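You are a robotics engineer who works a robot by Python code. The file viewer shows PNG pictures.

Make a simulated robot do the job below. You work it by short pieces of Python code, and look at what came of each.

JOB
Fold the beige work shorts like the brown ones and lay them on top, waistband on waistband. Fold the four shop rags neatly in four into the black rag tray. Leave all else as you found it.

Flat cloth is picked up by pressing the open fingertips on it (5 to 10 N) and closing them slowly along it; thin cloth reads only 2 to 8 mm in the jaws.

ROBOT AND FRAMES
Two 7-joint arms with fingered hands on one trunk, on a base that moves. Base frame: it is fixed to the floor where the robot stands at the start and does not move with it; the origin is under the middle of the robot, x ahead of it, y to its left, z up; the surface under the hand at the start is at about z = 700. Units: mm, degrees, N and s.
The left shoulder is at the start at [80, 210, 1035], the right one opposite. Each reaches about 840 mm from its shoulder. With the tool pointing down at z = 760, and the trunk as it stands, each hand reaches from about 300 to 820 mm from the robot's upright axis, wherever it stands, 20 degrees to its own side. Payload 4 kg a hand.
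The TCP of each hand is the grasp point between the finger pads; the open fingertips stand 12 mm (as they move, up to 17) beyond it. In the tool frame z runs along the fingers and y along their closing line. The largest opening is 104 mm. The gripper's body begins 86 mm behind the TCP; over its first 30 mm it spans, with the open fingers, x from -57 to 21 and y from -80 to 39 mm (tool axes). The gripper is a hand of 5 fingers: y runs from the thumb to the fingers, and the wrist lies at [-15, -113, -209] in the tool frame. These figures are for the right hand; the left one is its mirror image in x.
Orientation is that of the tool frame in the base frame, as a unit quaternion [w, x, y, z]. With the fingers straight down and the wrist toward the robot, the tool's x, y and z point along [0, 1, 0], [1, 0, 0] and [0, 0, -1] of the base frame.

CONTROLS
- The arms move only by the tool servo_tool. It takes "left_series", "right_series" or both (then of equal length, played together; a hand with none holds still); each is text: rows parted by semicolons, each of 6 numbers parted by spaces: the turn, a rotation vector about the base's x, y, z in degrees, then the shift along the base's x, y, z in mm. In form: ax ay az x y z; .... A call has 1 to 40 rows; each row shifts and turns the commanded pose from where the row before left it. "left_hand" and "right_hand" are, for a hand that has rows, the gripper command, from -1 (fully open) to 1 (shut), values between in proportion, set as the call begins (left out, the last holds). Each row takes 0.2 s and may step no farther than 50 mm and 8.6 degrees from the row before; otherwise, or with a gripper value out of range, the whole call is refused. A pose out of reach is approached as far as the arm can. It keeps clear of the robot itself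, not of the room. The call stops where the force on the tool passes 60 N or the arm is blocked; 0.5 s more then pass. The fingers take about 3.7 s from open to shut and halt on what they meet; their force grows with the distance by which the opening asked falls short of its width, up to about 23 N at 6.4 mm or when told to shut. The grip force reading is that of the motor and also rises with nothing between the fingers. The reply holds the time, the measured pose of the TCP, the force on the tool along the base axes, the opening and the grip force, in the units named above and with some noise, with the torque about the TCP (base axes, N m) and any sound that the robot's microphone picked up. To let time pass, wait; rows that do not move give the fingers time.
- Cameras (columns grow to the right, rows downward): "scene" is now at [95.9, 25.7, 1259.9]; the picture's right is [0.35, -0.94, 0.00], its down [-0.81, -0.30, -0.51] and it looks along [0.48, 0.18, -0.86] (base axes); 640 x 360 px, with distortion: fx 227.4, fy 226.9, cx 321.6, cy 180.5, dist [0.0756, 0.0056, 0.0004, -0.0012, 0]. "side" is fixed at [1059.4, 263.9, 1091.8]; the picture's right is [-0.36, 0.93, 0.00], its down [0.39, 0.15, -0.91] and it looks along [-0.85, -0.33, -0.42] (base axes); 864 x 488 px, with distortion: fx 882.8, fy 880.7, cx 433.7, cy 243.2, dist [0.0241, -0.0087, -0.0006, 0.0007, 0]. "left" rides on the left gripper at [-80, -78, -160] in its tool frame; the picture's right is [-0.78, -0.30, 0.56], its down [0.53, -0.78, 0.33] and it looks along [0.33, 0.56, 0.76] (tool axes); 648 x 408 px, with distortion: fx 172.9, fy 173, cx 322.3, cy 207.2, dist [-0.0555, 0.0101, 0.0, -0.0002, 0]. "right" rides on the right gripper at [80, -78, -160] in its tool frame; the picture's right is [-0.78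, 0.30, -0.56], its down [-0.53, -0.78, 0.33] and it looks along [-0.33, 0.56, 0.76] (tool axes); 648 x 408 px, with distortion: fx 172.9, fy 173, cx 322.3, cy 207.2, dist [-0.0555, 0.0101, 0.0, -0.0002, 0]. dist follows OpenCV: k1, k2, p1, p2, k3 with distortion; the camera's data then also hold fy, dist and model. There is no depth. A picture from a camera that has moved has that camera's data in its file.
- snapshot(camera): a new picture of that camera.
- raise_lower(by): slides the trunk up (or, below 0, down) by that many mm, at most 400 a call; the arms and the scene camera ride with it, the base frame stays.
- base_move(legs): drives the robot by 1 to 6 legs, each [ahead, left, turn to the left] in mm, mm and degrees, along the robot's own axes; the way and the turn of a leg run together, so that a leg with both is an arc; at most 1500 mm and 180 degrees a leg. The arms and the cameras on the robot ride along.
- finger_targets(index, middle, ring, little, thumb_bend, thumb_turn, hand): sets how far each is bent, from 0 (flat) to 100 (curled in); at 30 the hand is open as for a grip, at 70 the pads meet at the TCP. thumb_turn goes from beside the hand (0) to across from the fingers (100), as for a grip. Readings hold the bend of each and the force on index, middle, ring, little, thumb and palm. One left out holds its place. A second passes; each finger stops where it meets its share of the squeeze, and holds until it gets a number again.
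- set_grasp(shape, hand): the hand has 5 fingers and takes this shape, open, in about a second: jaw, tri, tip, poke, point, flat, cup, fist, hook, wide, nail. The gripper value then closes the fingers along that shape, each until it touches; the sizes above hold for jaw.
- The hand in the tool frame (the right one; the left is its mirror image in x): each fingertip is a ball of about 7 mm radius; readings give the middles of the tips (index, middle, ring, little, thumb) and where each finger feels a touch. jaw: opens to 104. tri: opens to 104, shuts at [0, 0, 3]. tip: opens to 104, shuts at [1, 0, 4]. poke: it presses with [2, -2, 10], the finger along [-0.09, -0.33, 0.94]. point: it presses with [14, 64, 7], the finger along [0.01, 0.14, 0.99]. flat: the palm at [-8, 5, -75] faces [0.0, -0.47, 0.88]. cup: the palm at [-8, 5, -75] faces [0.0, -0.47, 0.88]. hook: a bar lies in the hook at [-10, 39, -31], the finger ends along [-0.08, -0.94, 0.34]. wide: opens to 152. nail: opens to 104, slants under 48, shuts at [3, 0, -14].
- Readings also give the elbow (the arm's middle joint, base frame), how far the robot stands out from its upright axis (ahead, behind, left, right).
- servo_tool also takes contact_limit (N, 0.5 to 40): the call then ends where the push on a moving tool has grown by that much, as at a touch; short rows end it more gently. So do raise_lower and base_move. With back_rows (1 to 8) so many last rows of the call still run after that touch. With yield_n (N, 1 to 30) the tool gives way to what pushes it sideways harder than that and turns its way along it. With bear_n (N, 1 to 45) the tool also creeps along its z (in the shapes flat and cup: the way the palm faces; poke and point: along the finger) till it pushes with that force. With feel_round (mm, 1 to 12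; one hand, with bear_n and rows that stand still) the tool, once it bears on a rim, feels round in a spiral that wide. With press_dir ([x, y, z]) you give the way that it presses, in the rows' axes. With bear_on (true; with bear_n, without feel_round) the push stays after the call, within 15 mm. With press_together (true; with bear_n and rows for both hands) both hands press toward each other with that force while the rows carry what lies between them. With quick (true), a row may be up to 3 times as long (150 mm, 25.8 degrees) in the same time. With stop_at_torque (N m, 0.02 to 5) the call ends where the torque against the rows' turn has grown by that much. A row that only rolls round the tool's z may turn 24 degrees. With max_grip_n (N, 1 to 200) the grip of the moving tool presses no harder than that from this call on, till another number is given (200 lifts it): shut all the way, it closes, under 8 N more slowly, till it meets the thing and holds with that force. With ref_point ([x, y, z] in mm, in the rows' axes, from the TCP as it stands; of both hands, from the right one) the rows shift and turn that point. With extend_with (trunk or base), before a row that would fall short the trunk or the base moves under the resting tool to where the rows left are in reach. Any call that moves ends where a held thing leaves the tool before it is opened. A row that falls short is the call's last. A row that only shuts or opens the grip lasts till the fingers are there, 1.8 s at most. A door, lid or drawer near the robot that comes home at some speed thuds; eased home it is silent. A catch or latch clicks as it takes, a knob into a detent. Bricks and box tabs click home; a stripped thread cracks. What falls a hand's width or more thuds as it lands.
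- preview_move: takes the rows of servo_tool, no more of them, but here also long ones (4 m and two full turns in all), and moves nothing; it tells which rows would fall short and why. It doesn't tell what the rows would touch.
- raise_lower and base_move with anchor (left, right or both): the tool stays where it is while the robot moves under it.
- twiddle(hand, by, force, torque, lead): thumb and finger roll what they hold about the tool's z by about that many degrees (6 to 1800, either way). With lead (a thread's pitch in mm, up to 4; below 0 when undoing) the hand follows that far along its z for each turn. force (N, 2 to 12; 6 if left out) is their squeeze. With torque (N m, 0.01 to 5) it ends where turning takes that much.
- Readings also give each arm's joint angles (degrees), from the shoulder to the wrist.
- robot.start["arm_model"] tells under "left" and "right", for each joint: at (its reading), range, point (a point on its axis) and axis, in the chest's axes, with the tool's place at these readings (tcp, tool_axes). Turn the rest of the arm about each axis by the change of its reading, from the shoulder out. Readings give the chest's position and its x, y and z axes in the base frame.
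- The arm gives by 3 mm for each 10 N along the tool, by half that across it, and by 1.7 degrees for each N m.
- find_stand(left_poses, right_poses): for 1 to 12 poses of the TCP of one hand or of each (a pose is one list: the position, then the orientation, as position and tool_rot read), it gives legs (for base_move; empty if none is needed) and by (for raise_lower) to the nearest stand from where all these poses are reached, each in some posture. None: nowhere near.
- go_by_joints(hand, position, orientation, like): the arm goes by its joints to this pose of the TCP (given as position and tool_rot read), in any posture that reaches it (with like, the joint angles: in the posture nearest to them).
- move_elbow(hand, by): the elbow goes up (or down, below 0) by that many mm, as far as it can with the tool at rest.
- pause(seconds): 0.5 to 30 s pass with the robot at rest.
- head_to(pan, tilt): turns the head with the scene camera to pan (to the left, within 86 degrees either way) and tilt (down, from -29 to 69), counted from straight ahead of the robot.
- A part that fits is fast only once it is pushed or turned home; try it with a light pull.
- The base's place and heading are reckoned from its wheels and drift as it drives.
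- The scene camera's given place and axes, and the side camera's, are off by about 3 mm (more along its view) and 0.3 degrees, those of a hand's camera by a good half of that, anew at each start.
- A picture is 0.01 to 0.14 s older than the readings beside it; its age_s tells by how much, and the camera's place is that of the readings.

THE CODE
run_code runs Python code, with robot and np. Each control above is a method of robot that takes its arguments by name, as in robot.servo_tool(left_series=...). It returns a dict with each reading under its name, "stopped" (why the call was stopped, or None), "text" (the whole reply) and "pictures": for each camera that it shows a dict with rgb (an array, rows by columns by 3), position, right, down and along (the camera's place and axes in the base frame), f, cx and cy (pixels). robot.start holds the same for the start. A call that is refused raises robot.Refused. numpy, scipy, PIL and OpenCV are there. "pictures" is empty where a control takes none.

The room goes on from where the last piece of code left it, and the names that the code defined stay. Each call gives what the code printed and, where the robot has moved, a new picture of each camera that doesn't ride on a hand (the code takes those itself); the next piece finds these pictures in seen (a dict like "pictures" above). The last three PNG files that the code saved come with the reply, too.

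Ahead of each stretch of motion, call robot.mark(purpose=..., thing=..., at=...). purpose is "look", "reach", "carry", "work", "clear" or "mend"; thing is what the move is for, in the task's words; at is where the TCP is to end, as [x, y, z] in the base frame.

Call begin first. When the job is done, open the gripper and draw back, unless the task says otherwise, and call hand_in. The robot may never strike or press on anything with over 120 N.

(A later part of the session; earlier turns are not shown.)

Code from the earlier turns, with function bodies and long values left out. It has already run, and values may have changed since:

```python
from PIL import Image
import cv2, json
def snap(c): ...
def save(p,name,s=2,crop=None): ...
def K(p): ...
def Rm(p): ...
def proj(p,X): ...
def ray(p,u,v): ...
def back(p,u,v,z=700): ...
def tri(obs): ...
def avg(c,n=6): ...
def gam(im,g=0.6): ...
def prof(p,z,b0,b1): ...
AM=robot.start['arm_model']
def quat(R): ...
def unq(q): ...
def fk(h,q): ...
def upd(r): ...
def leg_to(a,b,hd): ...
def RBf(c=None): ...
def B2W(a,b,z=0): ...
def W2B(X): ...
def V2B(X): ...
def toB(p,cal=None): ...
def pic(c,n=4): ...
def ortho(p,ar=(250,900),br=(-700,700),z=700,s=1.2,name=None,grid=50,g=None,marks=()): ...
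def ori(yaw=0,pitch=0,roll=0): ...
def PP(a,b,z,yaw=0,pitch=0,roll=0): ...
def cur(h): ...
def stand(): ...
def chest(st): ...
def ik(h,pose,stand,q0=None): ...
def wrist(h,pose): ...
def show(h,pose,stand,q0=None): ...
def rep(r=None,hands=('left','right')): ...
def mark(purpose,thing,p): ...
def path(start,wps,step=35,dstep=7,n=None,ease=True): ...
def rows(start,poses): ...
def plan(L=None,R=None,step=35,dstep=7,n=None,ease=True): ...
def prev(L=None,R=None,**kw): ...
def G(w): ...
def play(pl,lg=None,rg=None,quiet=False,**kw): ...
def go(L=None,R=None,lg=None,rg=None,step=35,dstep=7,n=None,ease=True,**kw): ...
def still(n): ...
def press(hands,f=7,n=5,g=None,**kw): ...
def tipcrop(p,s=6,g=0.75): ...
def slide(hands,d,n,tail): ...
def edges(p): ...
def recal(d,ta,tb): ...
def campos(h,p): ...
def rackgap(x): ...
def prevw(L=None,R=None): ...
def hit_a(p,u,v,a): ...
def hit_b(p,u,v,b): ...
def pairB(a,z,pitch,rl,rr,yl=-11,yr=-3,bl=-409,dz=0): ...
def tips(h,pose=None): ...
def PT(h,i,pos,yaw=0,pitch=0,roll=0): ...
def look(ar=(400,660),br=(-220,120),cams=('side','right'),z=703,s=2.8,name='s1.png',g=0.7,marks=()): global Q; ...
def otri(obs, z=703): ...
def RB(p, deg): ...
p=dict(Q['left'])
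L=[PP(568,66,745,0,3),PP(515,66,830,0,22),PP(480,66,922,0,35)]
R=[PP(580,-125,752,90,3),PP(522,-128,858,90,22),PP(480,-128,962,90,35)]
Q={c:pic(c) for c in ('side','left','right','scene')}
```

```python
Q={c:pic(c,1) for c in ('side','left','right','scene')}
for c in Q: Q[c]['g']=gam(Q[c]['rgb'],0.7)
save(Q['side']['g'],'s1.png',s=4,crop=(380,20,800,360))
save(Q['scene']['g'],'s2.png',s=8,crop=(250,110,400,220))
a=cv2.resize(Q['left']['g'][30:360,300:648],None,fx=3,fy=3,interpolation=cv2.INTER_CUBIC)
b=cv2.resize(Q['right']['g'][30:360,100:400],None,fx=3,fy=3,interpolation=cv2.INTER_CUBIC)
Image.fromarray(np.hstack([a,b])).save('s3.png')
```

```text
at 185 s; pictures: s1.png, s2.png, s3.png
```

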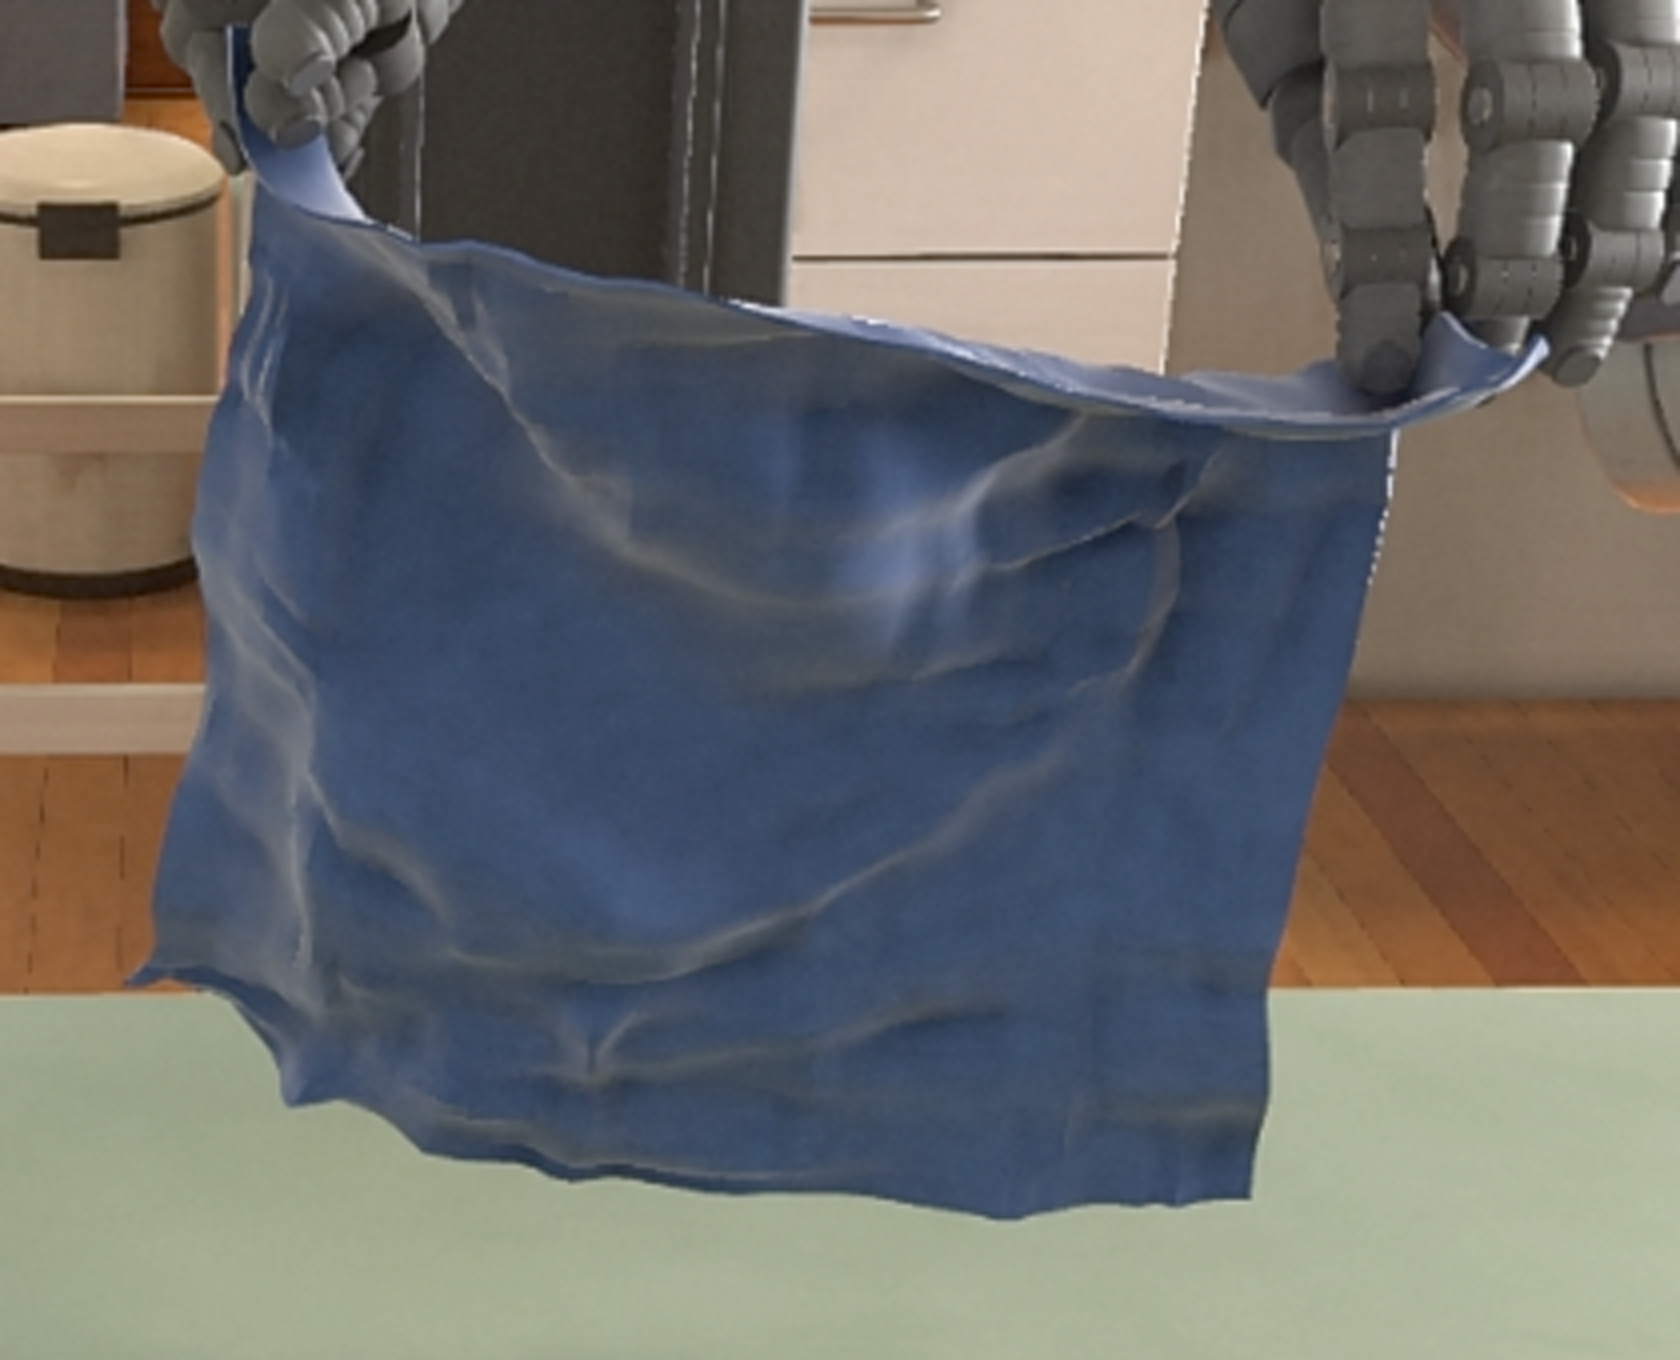

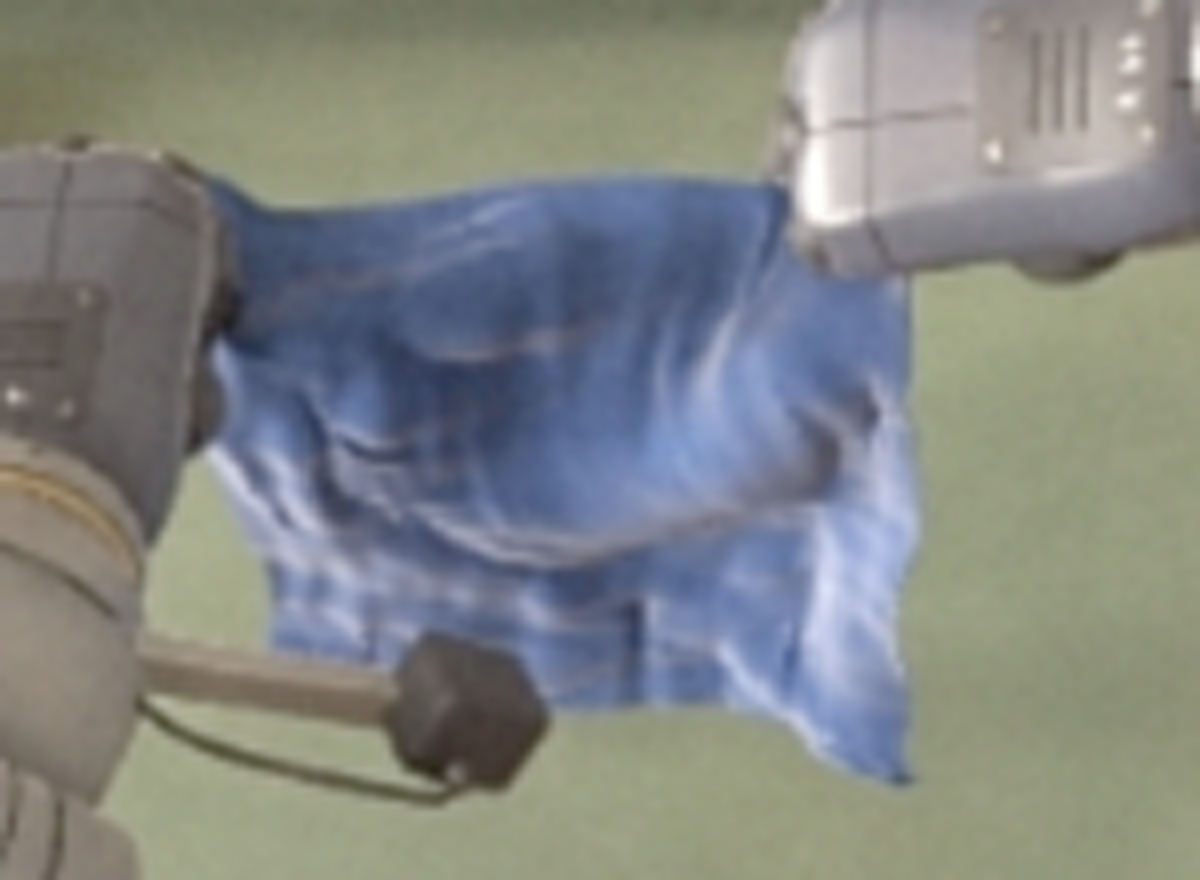

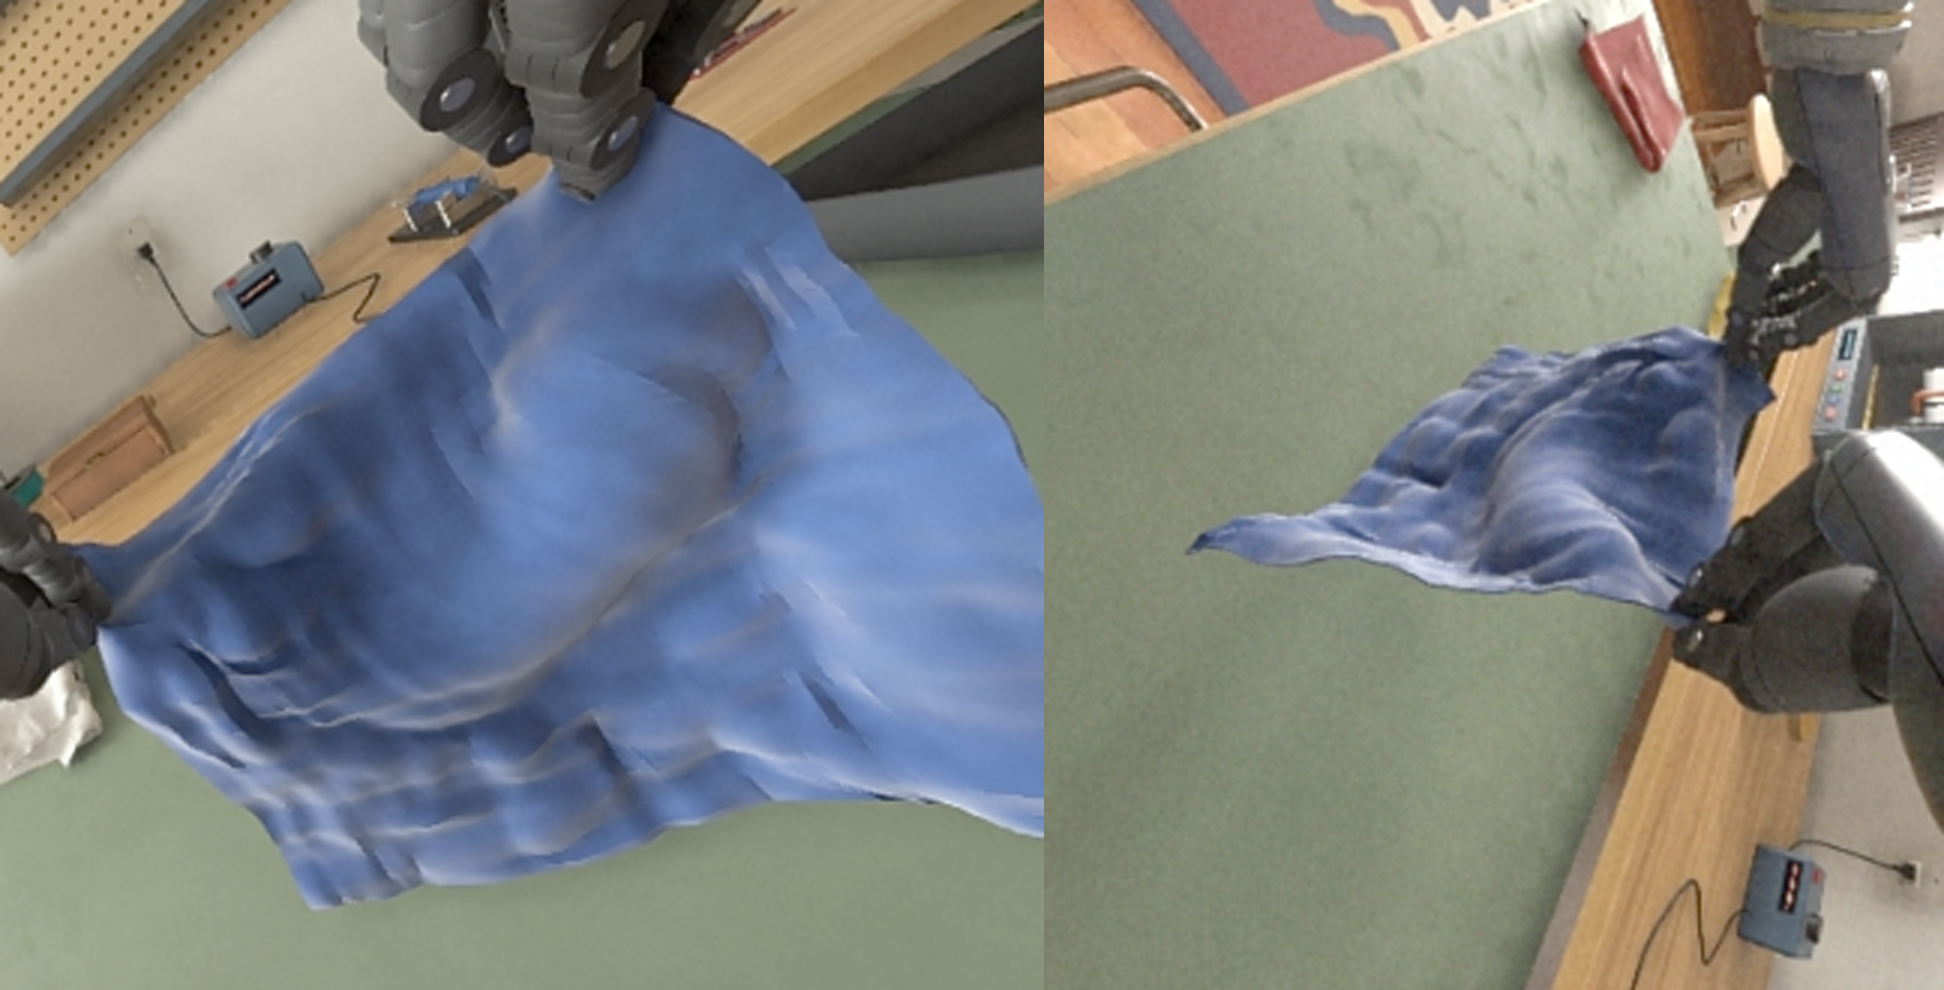

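```python
def px(u,v,s,x0,y0): return ((u+0.5)/s-0.5+x0,(v+0.5)/s-0.5+y0)
sd=lambda u,v:(Q['side'],*px(u,v,4,380,20)); sc=lambda u,v:(Q['scene'],*px(u,v,8,250,110)); lf=lambda u,v:(Q['left'],*px(u,v,3,300,30)); rt=lambda u,v:(Q['right'],*px(u-1044,v,3,100,30))
print('C3',tri([sd(1251,1198),lf(312,908),rt(1505,346)]))
print('C2',tri([sd(128,984),sc(912,782),rt(1188,552)]))
print('C0',tri([sd(1547,348),rt(1773,398)]))
print('bump',tri([sd(293,1104),lf(770,799)]))
print('C1 ray', hit_b(Q['side'],*px(230,28,4,380,20),-130))
print(tips('left'),tips('right'))
```

```text
C3 (array([461.6,  69.7, 737.5]), [array([ 1.6, -1.7]), array([0.3, 1.7]), array([-0. ,  1.4])])
C2 (array([ 407.7, -157.2,  757.2]), [array([1.5, 1.1]), array([1.5, 0.5]), array([ 2.9, -1. ])])
C0 (array([529.5,  73.1, 931.6]), [array([-0.4,  0.6]), array([ 0.2, -0.1])])
bump (array([ 446.3, -110.6,  745.5]), [array([16.6,  4.7]), array([19.5, -4.6])])
C1 ray [-228.5 -130.   835.4]
[[487.9  58.9 919.7]
 [480.5  76.4 917. ]
 [479.9  92.8 919.3]
 [473.4 108.9 930.7]
 [481.   66.8 919.6]] [[ 478.  -124.6  954.8]
 [ 491.7 -130.   966.4]
 [ 503.1 -127.7  977.1]
 [ 508.6 -126.8  996.5]
 [ 482.3 -133.4  959. ]]
at 185 s; pictures: none, as the robot has not moved
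```

```python
L=[PP(488,66,882,0,34),PP(568,66,790,0,28),PP(640,66,728,0,22),PP(657,66,717,0,20)]
R=[PP(490,-130,924,90,34),PP(588,-133,815,90,28),PP(678,-134,735,90,22),PP(700,-134,719,90,20)]
r=prev(L,R,step=20)
if 'every row' in r['text']:
    mark('work','blue rag: lay it out flat',(700,-134,719))
    go(L=L,R=R,step=20)
    look(ar=(430,780),br=(-210,150),cams=('side','left'),s=2.6)
    look(ar=(430,780),br=(-210,150),cams=('scene','right'),s=2.6,name='s2.png')
```

```text
20 rows: every row is in reach
left fingertips at the last pose, as now bent (base frame): [[599.0, 306.0, 713.0], [585.0, 320.0, 713.0], [579.0, 335.0, 715.0], [570.0, 348.0, 728.0], [591.0, 311.0, 714.0]]
right fingertips at the last pose, as now bent (base frame): [[699.0, 142.0, 713.0], [716.0, 143.0, 720.0], [729.0, 148.0, 727.0], [737.0, 155.0, 745.0], [707.0, 135.0, 716.0]]
t 190.4 stopped None stand [  48.5  -34.1   -0.2 1110.4] clock 05 16:32
  left [656.9  65.2 715.9] F [ 1.7 -1.1  2.2] w 0.0 gf 23.4 ff [0.0, 0.0, 0.0, 0.0, 0.0, 0.1] elb [256. 285. 860.] q [ 35.  34. -78.  82. -12. -50.  58.]
  right [ 699.8 -134.3  718.9] F [-3.4  1.3  0.2] w 0.0 gf 23.2 ff [0.0, 0.1, 0.0, 0.1, 0.0, 0.0] elb [ 341. -263.  898.] q [   3.   49.  -10.   43.   45.  -73. -100.]
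at 190 s; pictures: scene, side, s1.png, s2.png
```

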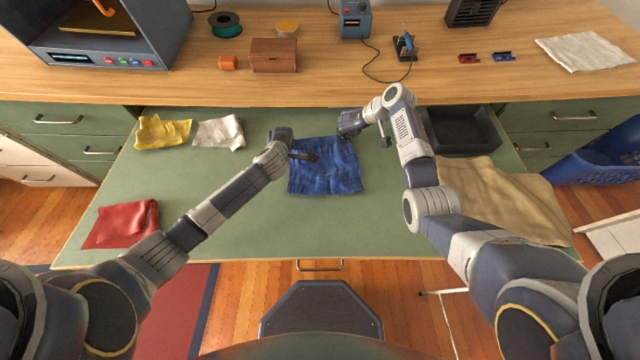

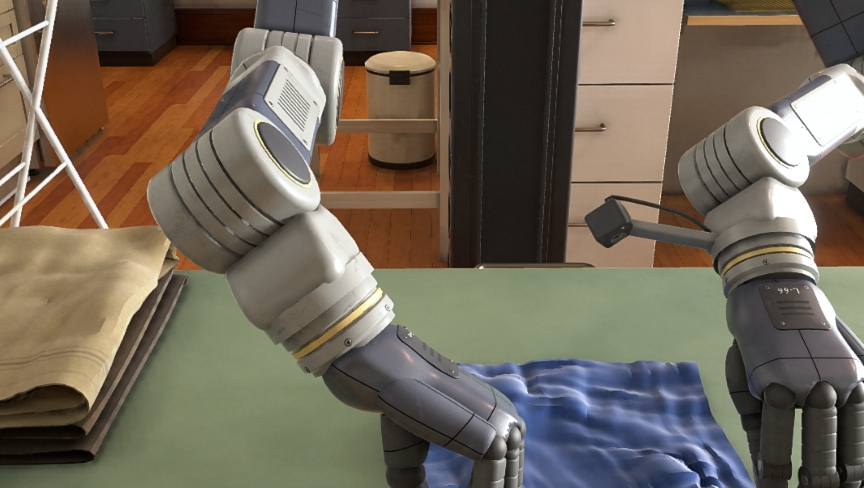

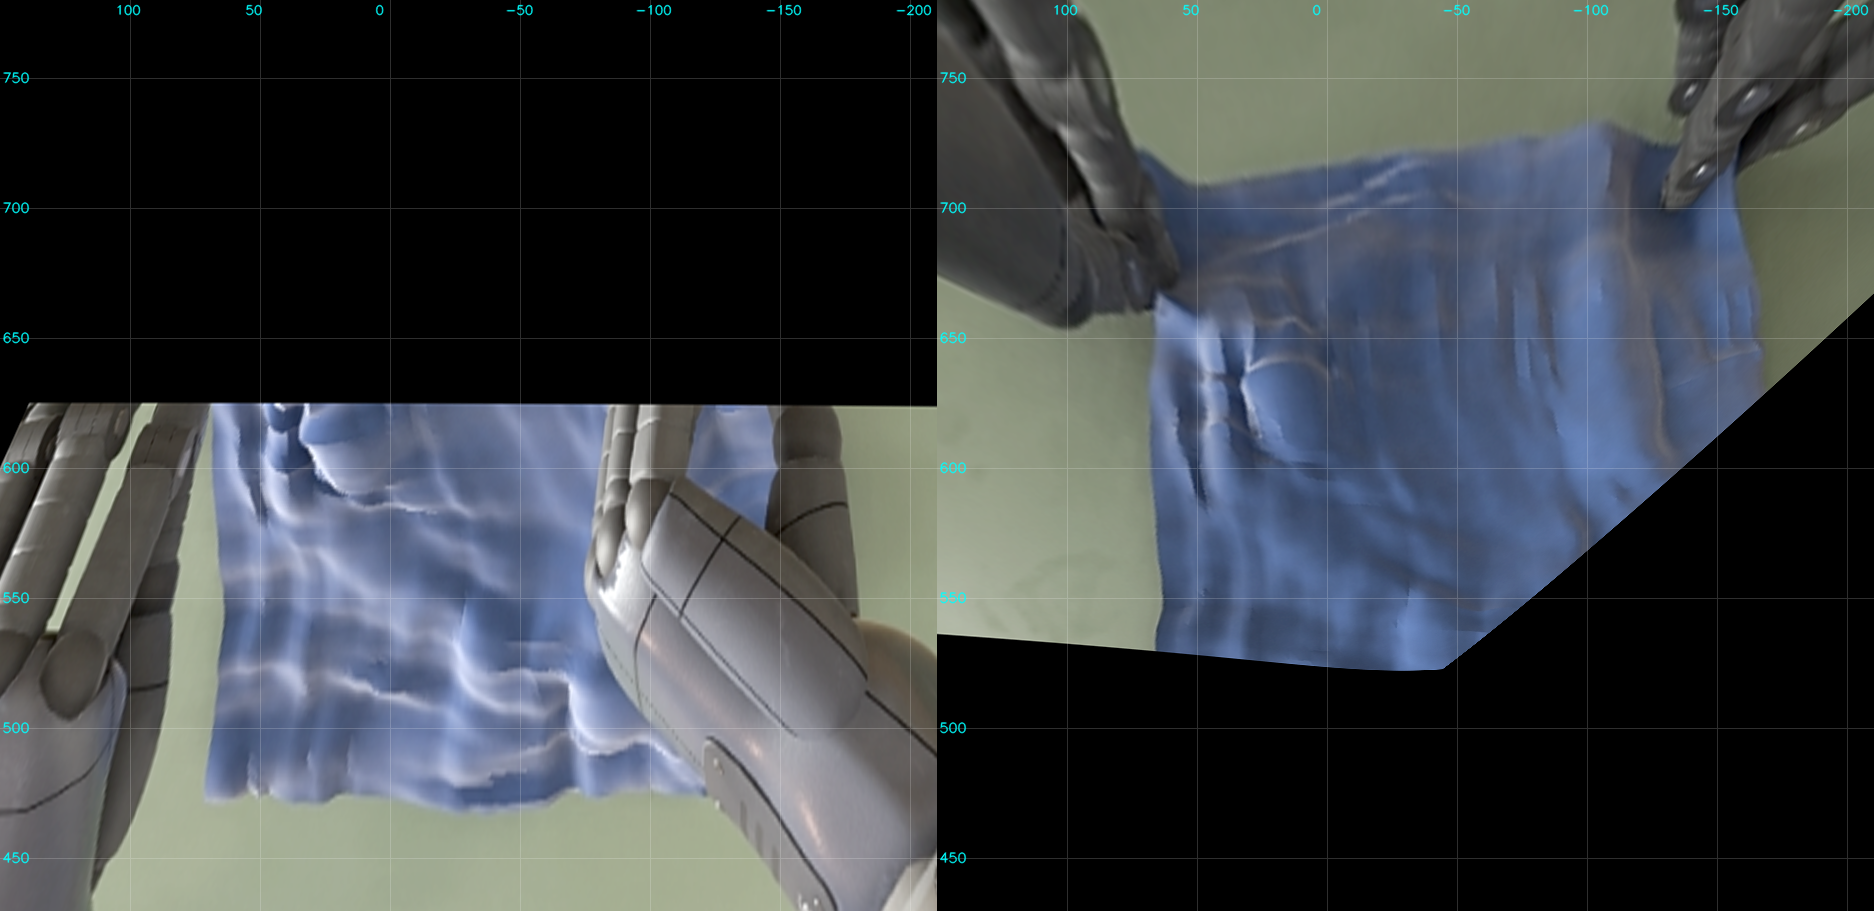

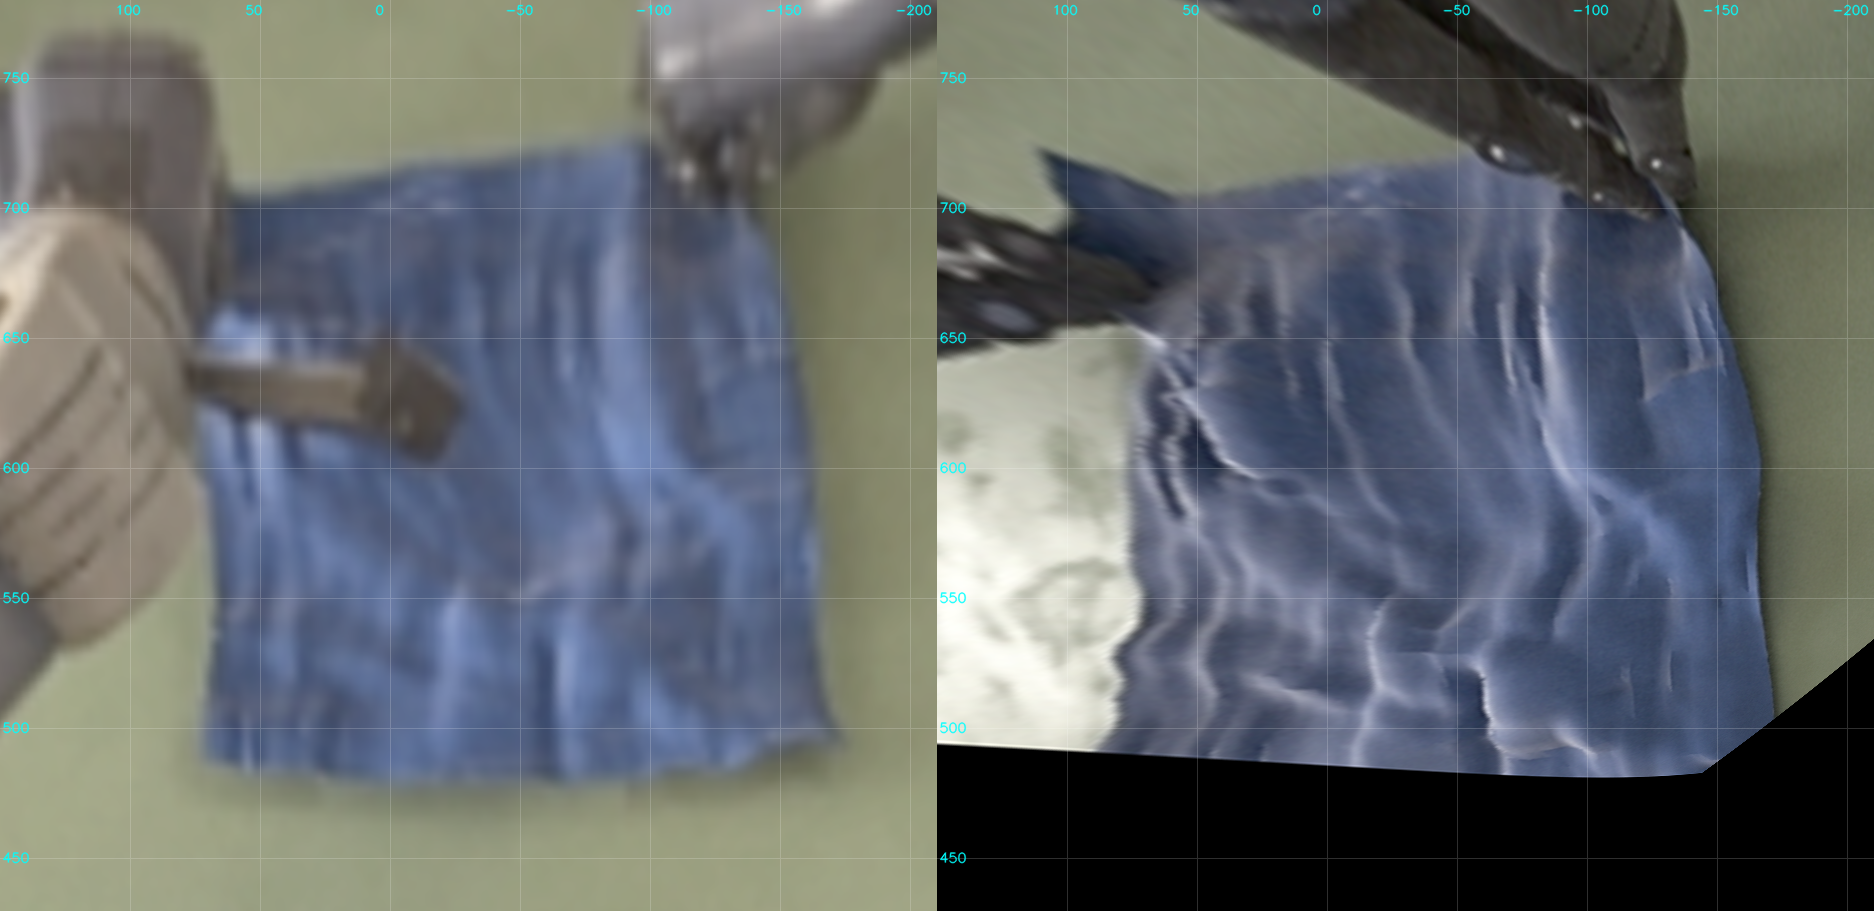

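```python
mark('clear','blue rag: let go of the corners',(668,66,722))
go(L=[PP(669,66,722,0,20)],R=[PP(700,-134,723,90,20)],lg=G(54),rg=G(54),n=5,ease=False,quiet=True)
L=[PP(672,66,748,0,16),PP(630,56,752,-4,6,-1),PP(600,49,738,-7,0,-2)]
R=[PP(692,-138,752,80,17),PP(640,-146,756,42,7,1),PP(600,-150,738,7,0,2)]
mark('reach','blue rag: ends of its middle line',(600,-150,714))
go(L=L,R=R,step=25)
look(ar=(430,780),br=(-210,150),cams=('side','left'),s=2.6)
look(ar=(430,780),br=(-210,150),cams=('scene','right'),s=2.6,name='s2.png')
```

```text
t 196.1 stopped None stand [  48.5  -34.1   -0.2 1110.8] clock 05 16:33
  left [599.8  50.6 735.6] F [ 1.  -0.4  3.1] w 54.5 gf 0.0 ff [0.0, 0.1, 0.0, 0.1, 0.1, 0.0] elb [287. 303. 888.] q [ 34.  43. -76.  89.  20. -68.  42.]
  right [ 600.4 -149.4  739.1] F [-1.4 -1.7  1.7] w 54.1 gf 0.1 ff [0.0, 0.0, 0.0, 0.0, 0.1, 0.1] elb [ 218. -235.  824.] q [ -8.  21.  -3.  90.   0. -73.   4.]
at 196 s; pictures: scene, side, s1.png, s2.png
```

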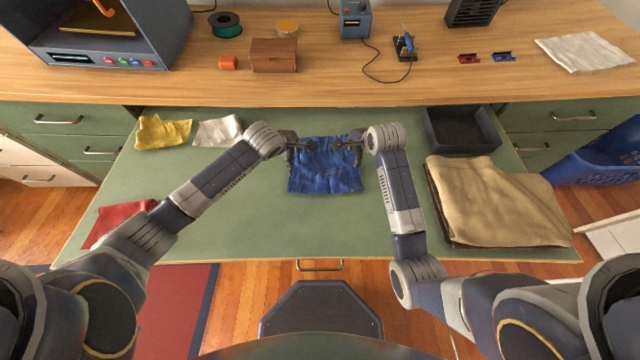

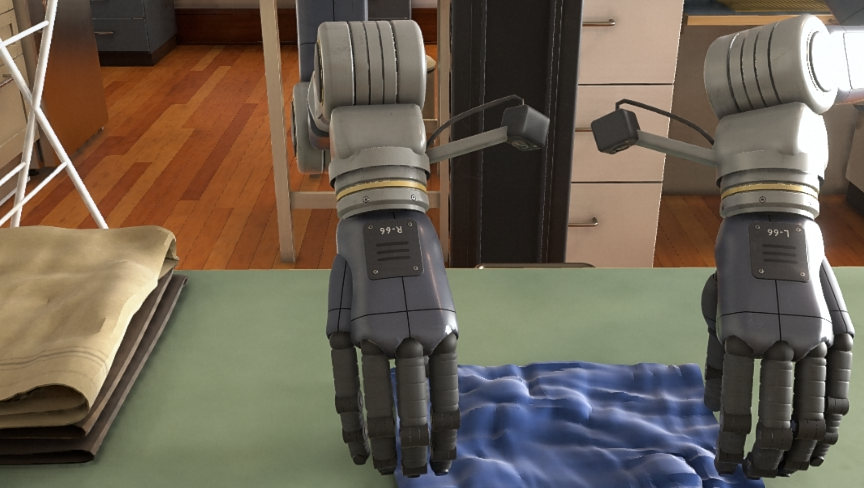

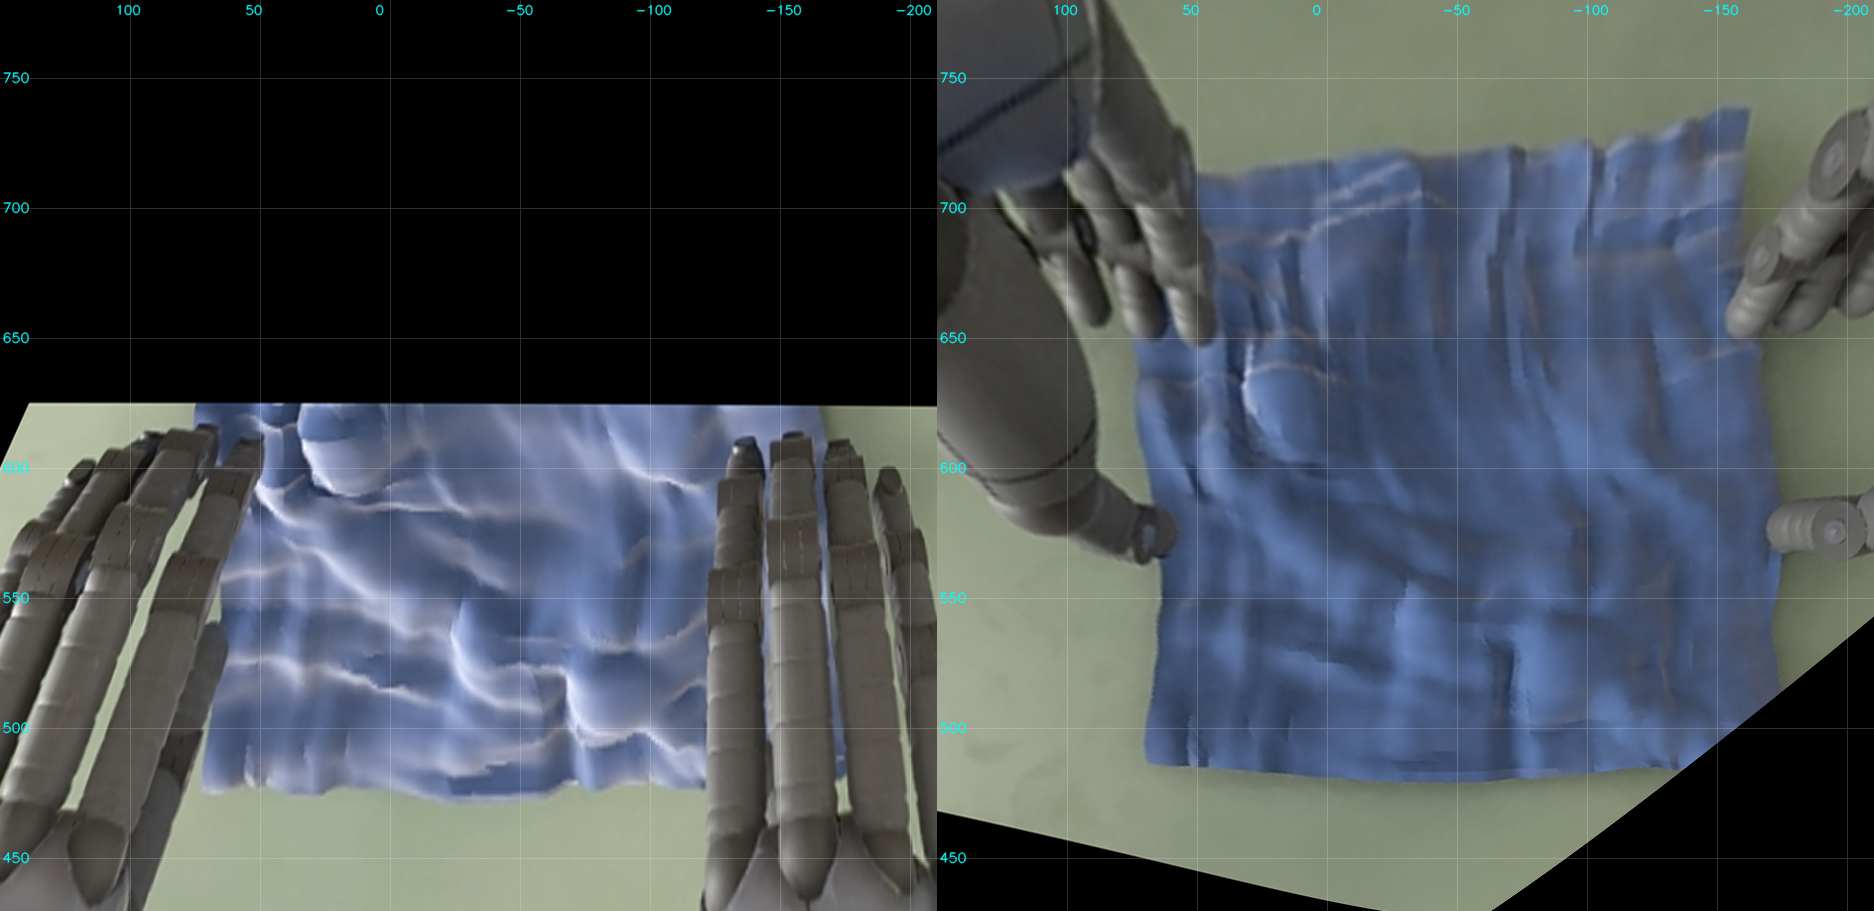

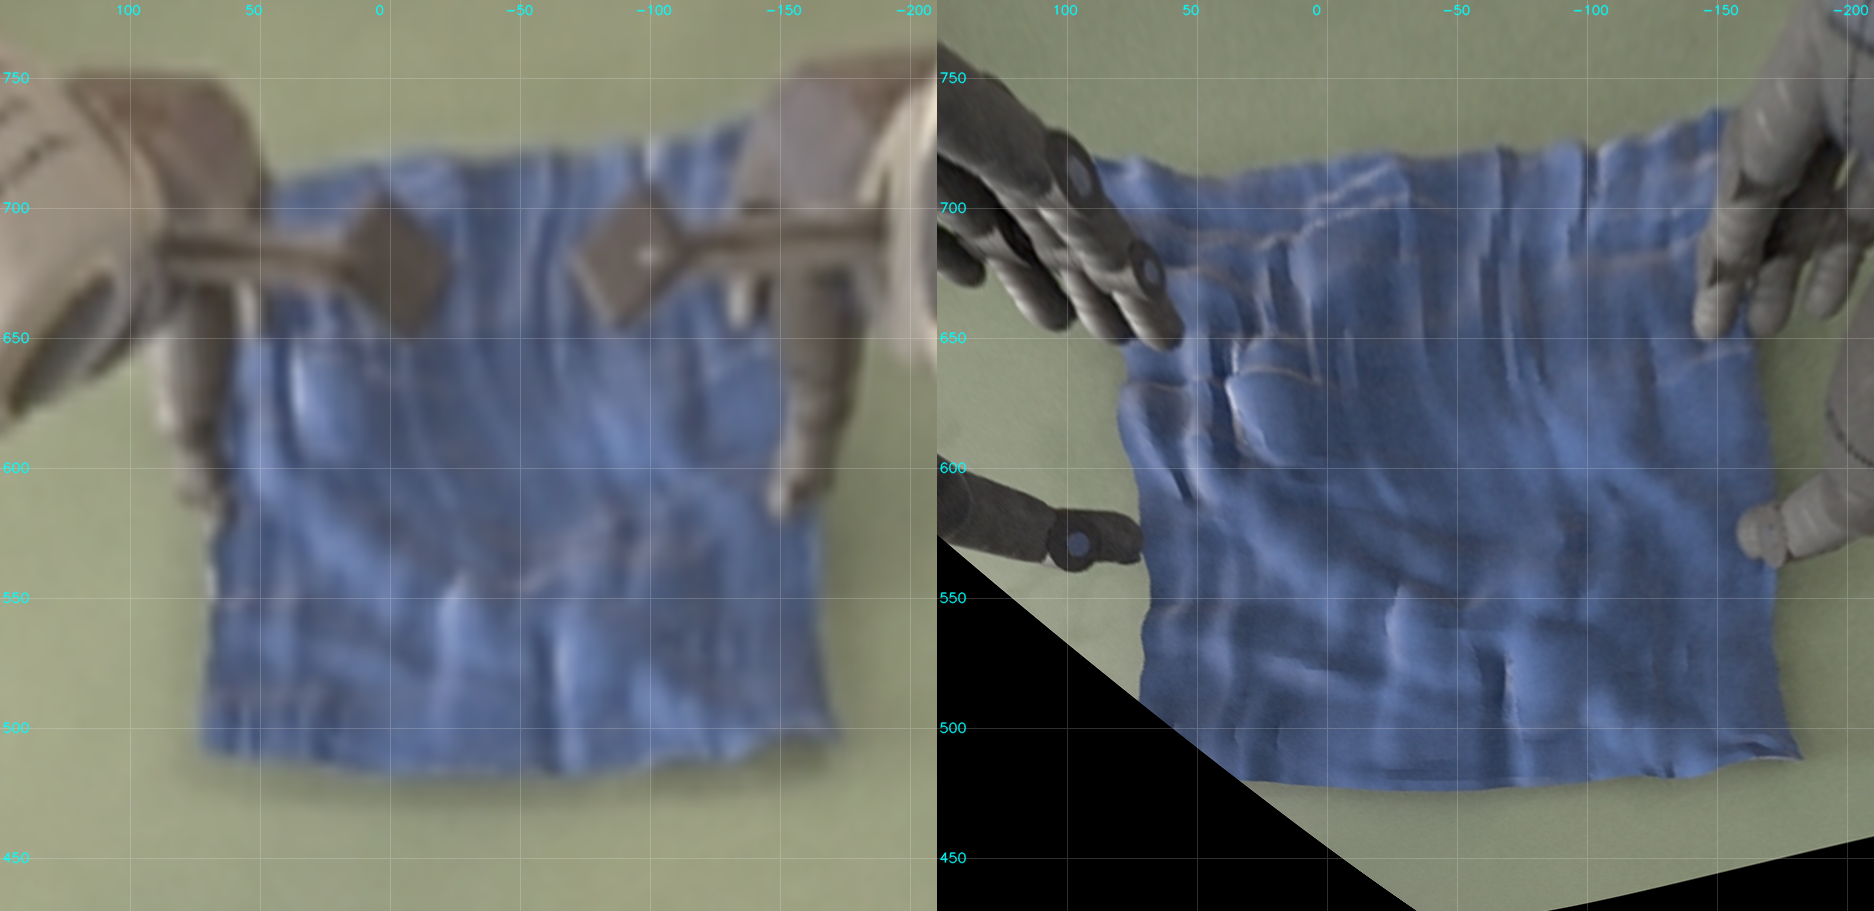

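```python
go(L=[PP(601.5,50,716,-7,0,-2)],R=[PP(609.5,-149,714,7,0,2)],n=4)
press(['left','right'],8,3)
print(tips('left'),tips('right'))
press(['left','right'],8,3,g=1)
look(ar=(430,780),br=(-210,150),cams=('left','right'),s=2.6)
```

```text
t 197.5 stopped None stand [  48.5  -34.1   -0.2 1109.5] clock 05 16:33
  left [601.3  49.8 715.7] F [0.7 0.1 2.8] w 54.5 gf 0.2 ff [0.0, 0.0, 0.1, 0.0, 0.1, 0.0] elb [283. 303. 884.] q [ 35.  42. -78.  86.  18. -65.  42.]
  right [ 609.9 -149.2  713.5] F [-3.4  0.2  1.6] w 54.1 gf 0.1 ff [0.0, 0.0, 0.0, 0.1, 0.1, 0.0] elb [ 218. -236.  823.] q [ -7.  21.  -3.  84.   1. -68.   4.]
t 198.6 stopped None stand [  48.6  -34.2   -0.2 1109.7] clock 05 16:33
  left [600.8  49.9 713.1] F [ 1.2 -0.4  6.1] w 54.5 gf 0.0 ff [0.1, 0.0, 0.0, 0.0, 0.0, 0.0] elb [282. 302. 883.] q [ 35.  42. -78.  86.  18. -64.  42.]
  right [ 610.1 -149.2  712.8] F [-2.9  0.2  7.5] w 54.5 gf 0.1 ff [0.1, 0.0, 0.0, 0.0, 0.0, 0.0] elb [ 218. -236.  823.] q [ -7.  21.  -3.  84.   1. -68.   4.]
[[633.9  39.3 709.1]
 [636.   57.  709.2]
 [637.5  73.6 712. ]
 [642.9  89.  723.6]
 [566.4  54.1 709.9]] [[ 642.8 -138.9  709.3]
 [ 644.9 -155.4  707.9]
 [ 648.4 -171.4  711.9]
 [ 651.9 -187.9  723.9]
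 [ 575.7 -153.2  709.7]]
t 201.7 stopped None stand [  48.6  -34.2   -0.2 1109.6] clock 05 16:34
  left [601.3  49.6 713.4] F [0.1 0.4 7.2] w 0.0 gf 23.0 ff [0.1, 0.0, 0.0, 0.1, 0.0, 0.1] elb [283. 302. 883.] q [ 35.  42. -78.  86.  18. -64.  42.]
  right [ 609.9 -148.9  713.2] F [-3.   0.3  7.7] w 0.0 gf 23.1 ff [0.0, 0.0, 0.0, 0.0, 0.0, 0.1] elb [ 218. -236.  823.] q [ -7.  21.  -3.  84.   1. -68.   4.]
at 202 s; pictures: scene, side, s1.png
```

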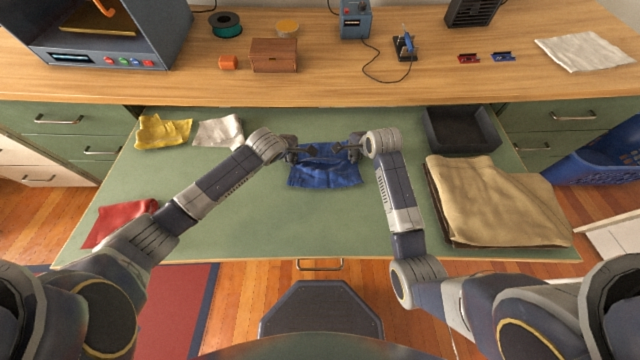

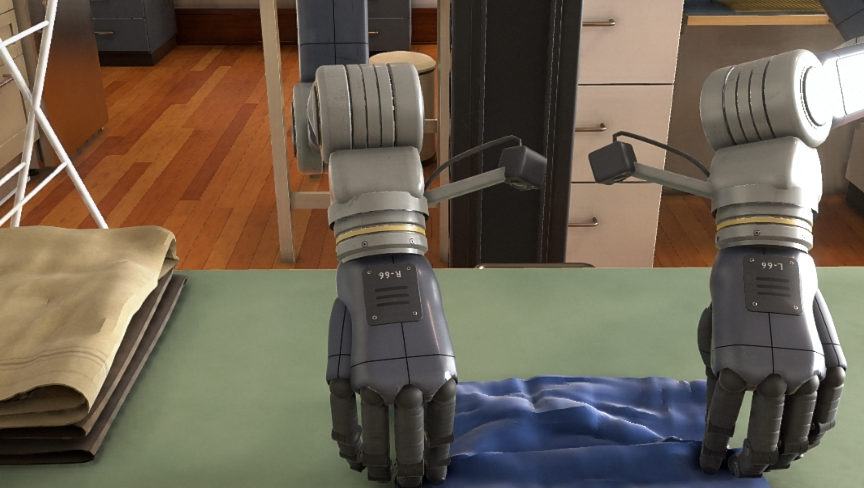

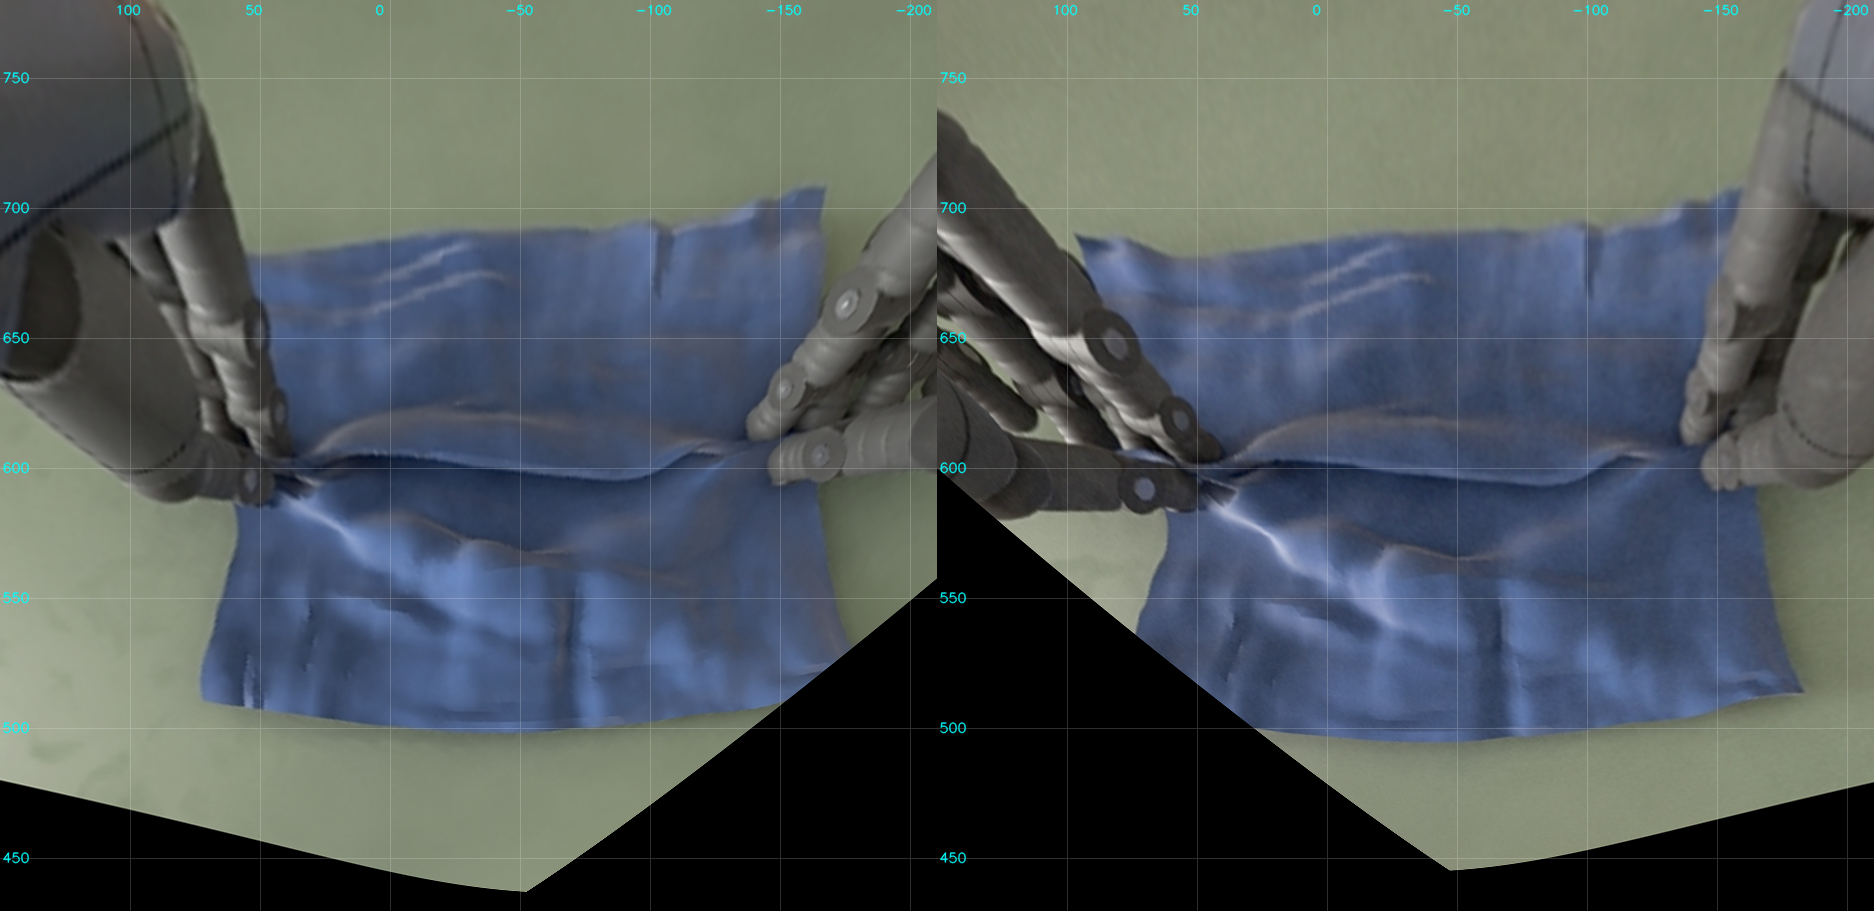

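```python
print(np.array(AM['right']['range']))
st=stand();q=None
for p in [PP(540,-50,716,-90),PP(540,-130,716,-90),PP(540,-200,716,-90),PP(540,-130,716,-60),PP(600,-200,850,-90,10),PP(718,-380,850,-90,25),PP(718,-450,820,-90,25),PP(718,-560,725,-90,25),PP(718,-560,725,-90,15),PP(718,-560,725,-90,15,10)]:
    q=show('right',p,st,q)
```

```text
[[-107.  107.]
 [ -66.  124.]
 [-147.  147.]
 [   2.  147.]
 [-164.  164.]
 [-115.  115.]
 [-172.  172.]]
right [540. -50. 716.] err 0.0 q [ -40.   47.    6.   45.  -36. -113.  119.] elb [ 283. -111.  891.] wr [525.  63. 925.] d 538
right [ 540. -130.  716.] err 0.0 q [ -35.   38.    8.   61.  -41. -113.  107.] elb [ 263. -148.  860.] wr [525. -17. 925.] d 496
right [ 540. -200.  716.] err 0.0 q [ -28.   32.    9.   70.  -43. -111.   98.] elb [ 250. -177.  845.] wr [525. -87. 925.] d 468
right [ 540. -130.  716.] err 0.0 q [ -32.   26.    2.   78.  -39. -102.   82.] elb [ 223. -183.  832.] wr [470. -39. 925.] d 442
right [ 600. -200.  850.] err 0.0 q [ -29.   47.   14.   74.  -54. -113.   88.] elb [ 303. -142.  890.] wr [ 549.  -87. 1053.] d 456
right [ 718. -380.  850.] err 0.0 q [ -7.  52.  18.  61. -48. -81.  85.] elb [ 347. -214.  909.] wr [ 616. -267. 1033.] d 497
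right [ 718. -450.  820.] err 0.0 q [  1.  51.  20.  56. -45. -72.  81.] elb [ 347. -243.  906.] wr [ 616. -337. 1003.] d 510
right [ 718. -560.  725.] err 0.0 q [ 16.  54.  20.  31. -46. -50.  84.] elb [ 351. -306.  919.] wr [ 616. -447.  908.] d 567
right [ 718. -560.  725.] err 0.0 q [ 19.  65.  16.  14. -51. -55.  87.] elb [ 377. -326.  966.] wr [ 649. -447.  923.] d 591
right [ 718. -560.  725.] err 1.0 q [ 23.  72.  22.   4. -45. -54.  82.] elb [ 384. -351.  998.] wr [ 648. -482.  940.] d 600
at 202 s; pictures: none, as the robot has not moved
```

```python
mark('work','blue rag: fold in half',(612,-230,832))
L=[PP(604,49,760,-7,0,-2),PP(609,30,812,-7,0,-2),PP(612,-26,834,-7,0,-2)]
R=[PP(610,-153,760,7,0,2),PP(611,-174,812,7,0,2),PP(612,-230,834,7,0,2)]
r=prev(L,R,step=20)
if 'every row' in r['text']:
    go(L=L,R=R,step=20)
    Q={c:pic(c,2) for c in ('side','left','right')}
    save(gam(Q['side']['rgb'],0.7),'s1.png',s=3,crop=(200,100,800,488))
    Image.fromarray(np.hstack([gam(Q['left']['rgb'],0.7),gam(Q['right']['rgb'],0.7)])).resize((1944,612)).save('s2.png')
```

```text
10 rows: every row is in reach
left fingertips at the last pose, as now bent (base frame): [[586.0, 200.0, 827.0], [581.0, 219.0, 826.0], [575.0, 234.0, 829.0], [572.0, 249.0, 841.0], [570.0, 203.0, 827.0]]
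right fingertips at the last pose, as now bent (base frame): [[658.0, 25.0, 826.0], [667.0, 9.0, 826.0], [672.0, -6.0, 829.0], [681.0, -19.0, 840.0], [649.0, 12.0, 826.0]]
t 204.2 stopped None stand [  48.6  -34.2   -0.2 1109.8] clock 05 16:35
  left [611.6 -26.5 830.6] F [0.8 1.  0.7] w 0.0 gf 23.1 ff [0.0, 0.0, 0.0, 0.1, 0.0, 0.1] elb [366. 260. 941.] q [ 16.  57. -68.  87.  26. -82.  50.]
  right [ 611.6 -231.2  829.7] F [-1.7  0.6  0.2] w 0.0 gf 23.3 ff [0.0, 0.0, 0.1, 0.0, 0.0, 0.0] elb [ 270. -251.  844.] q [  2.  32.   2.  95.   7. -90.  -8.]
  off target right 4.5 0.3
at 204 s; pictures: scene, side, s1.png, s2.png
```

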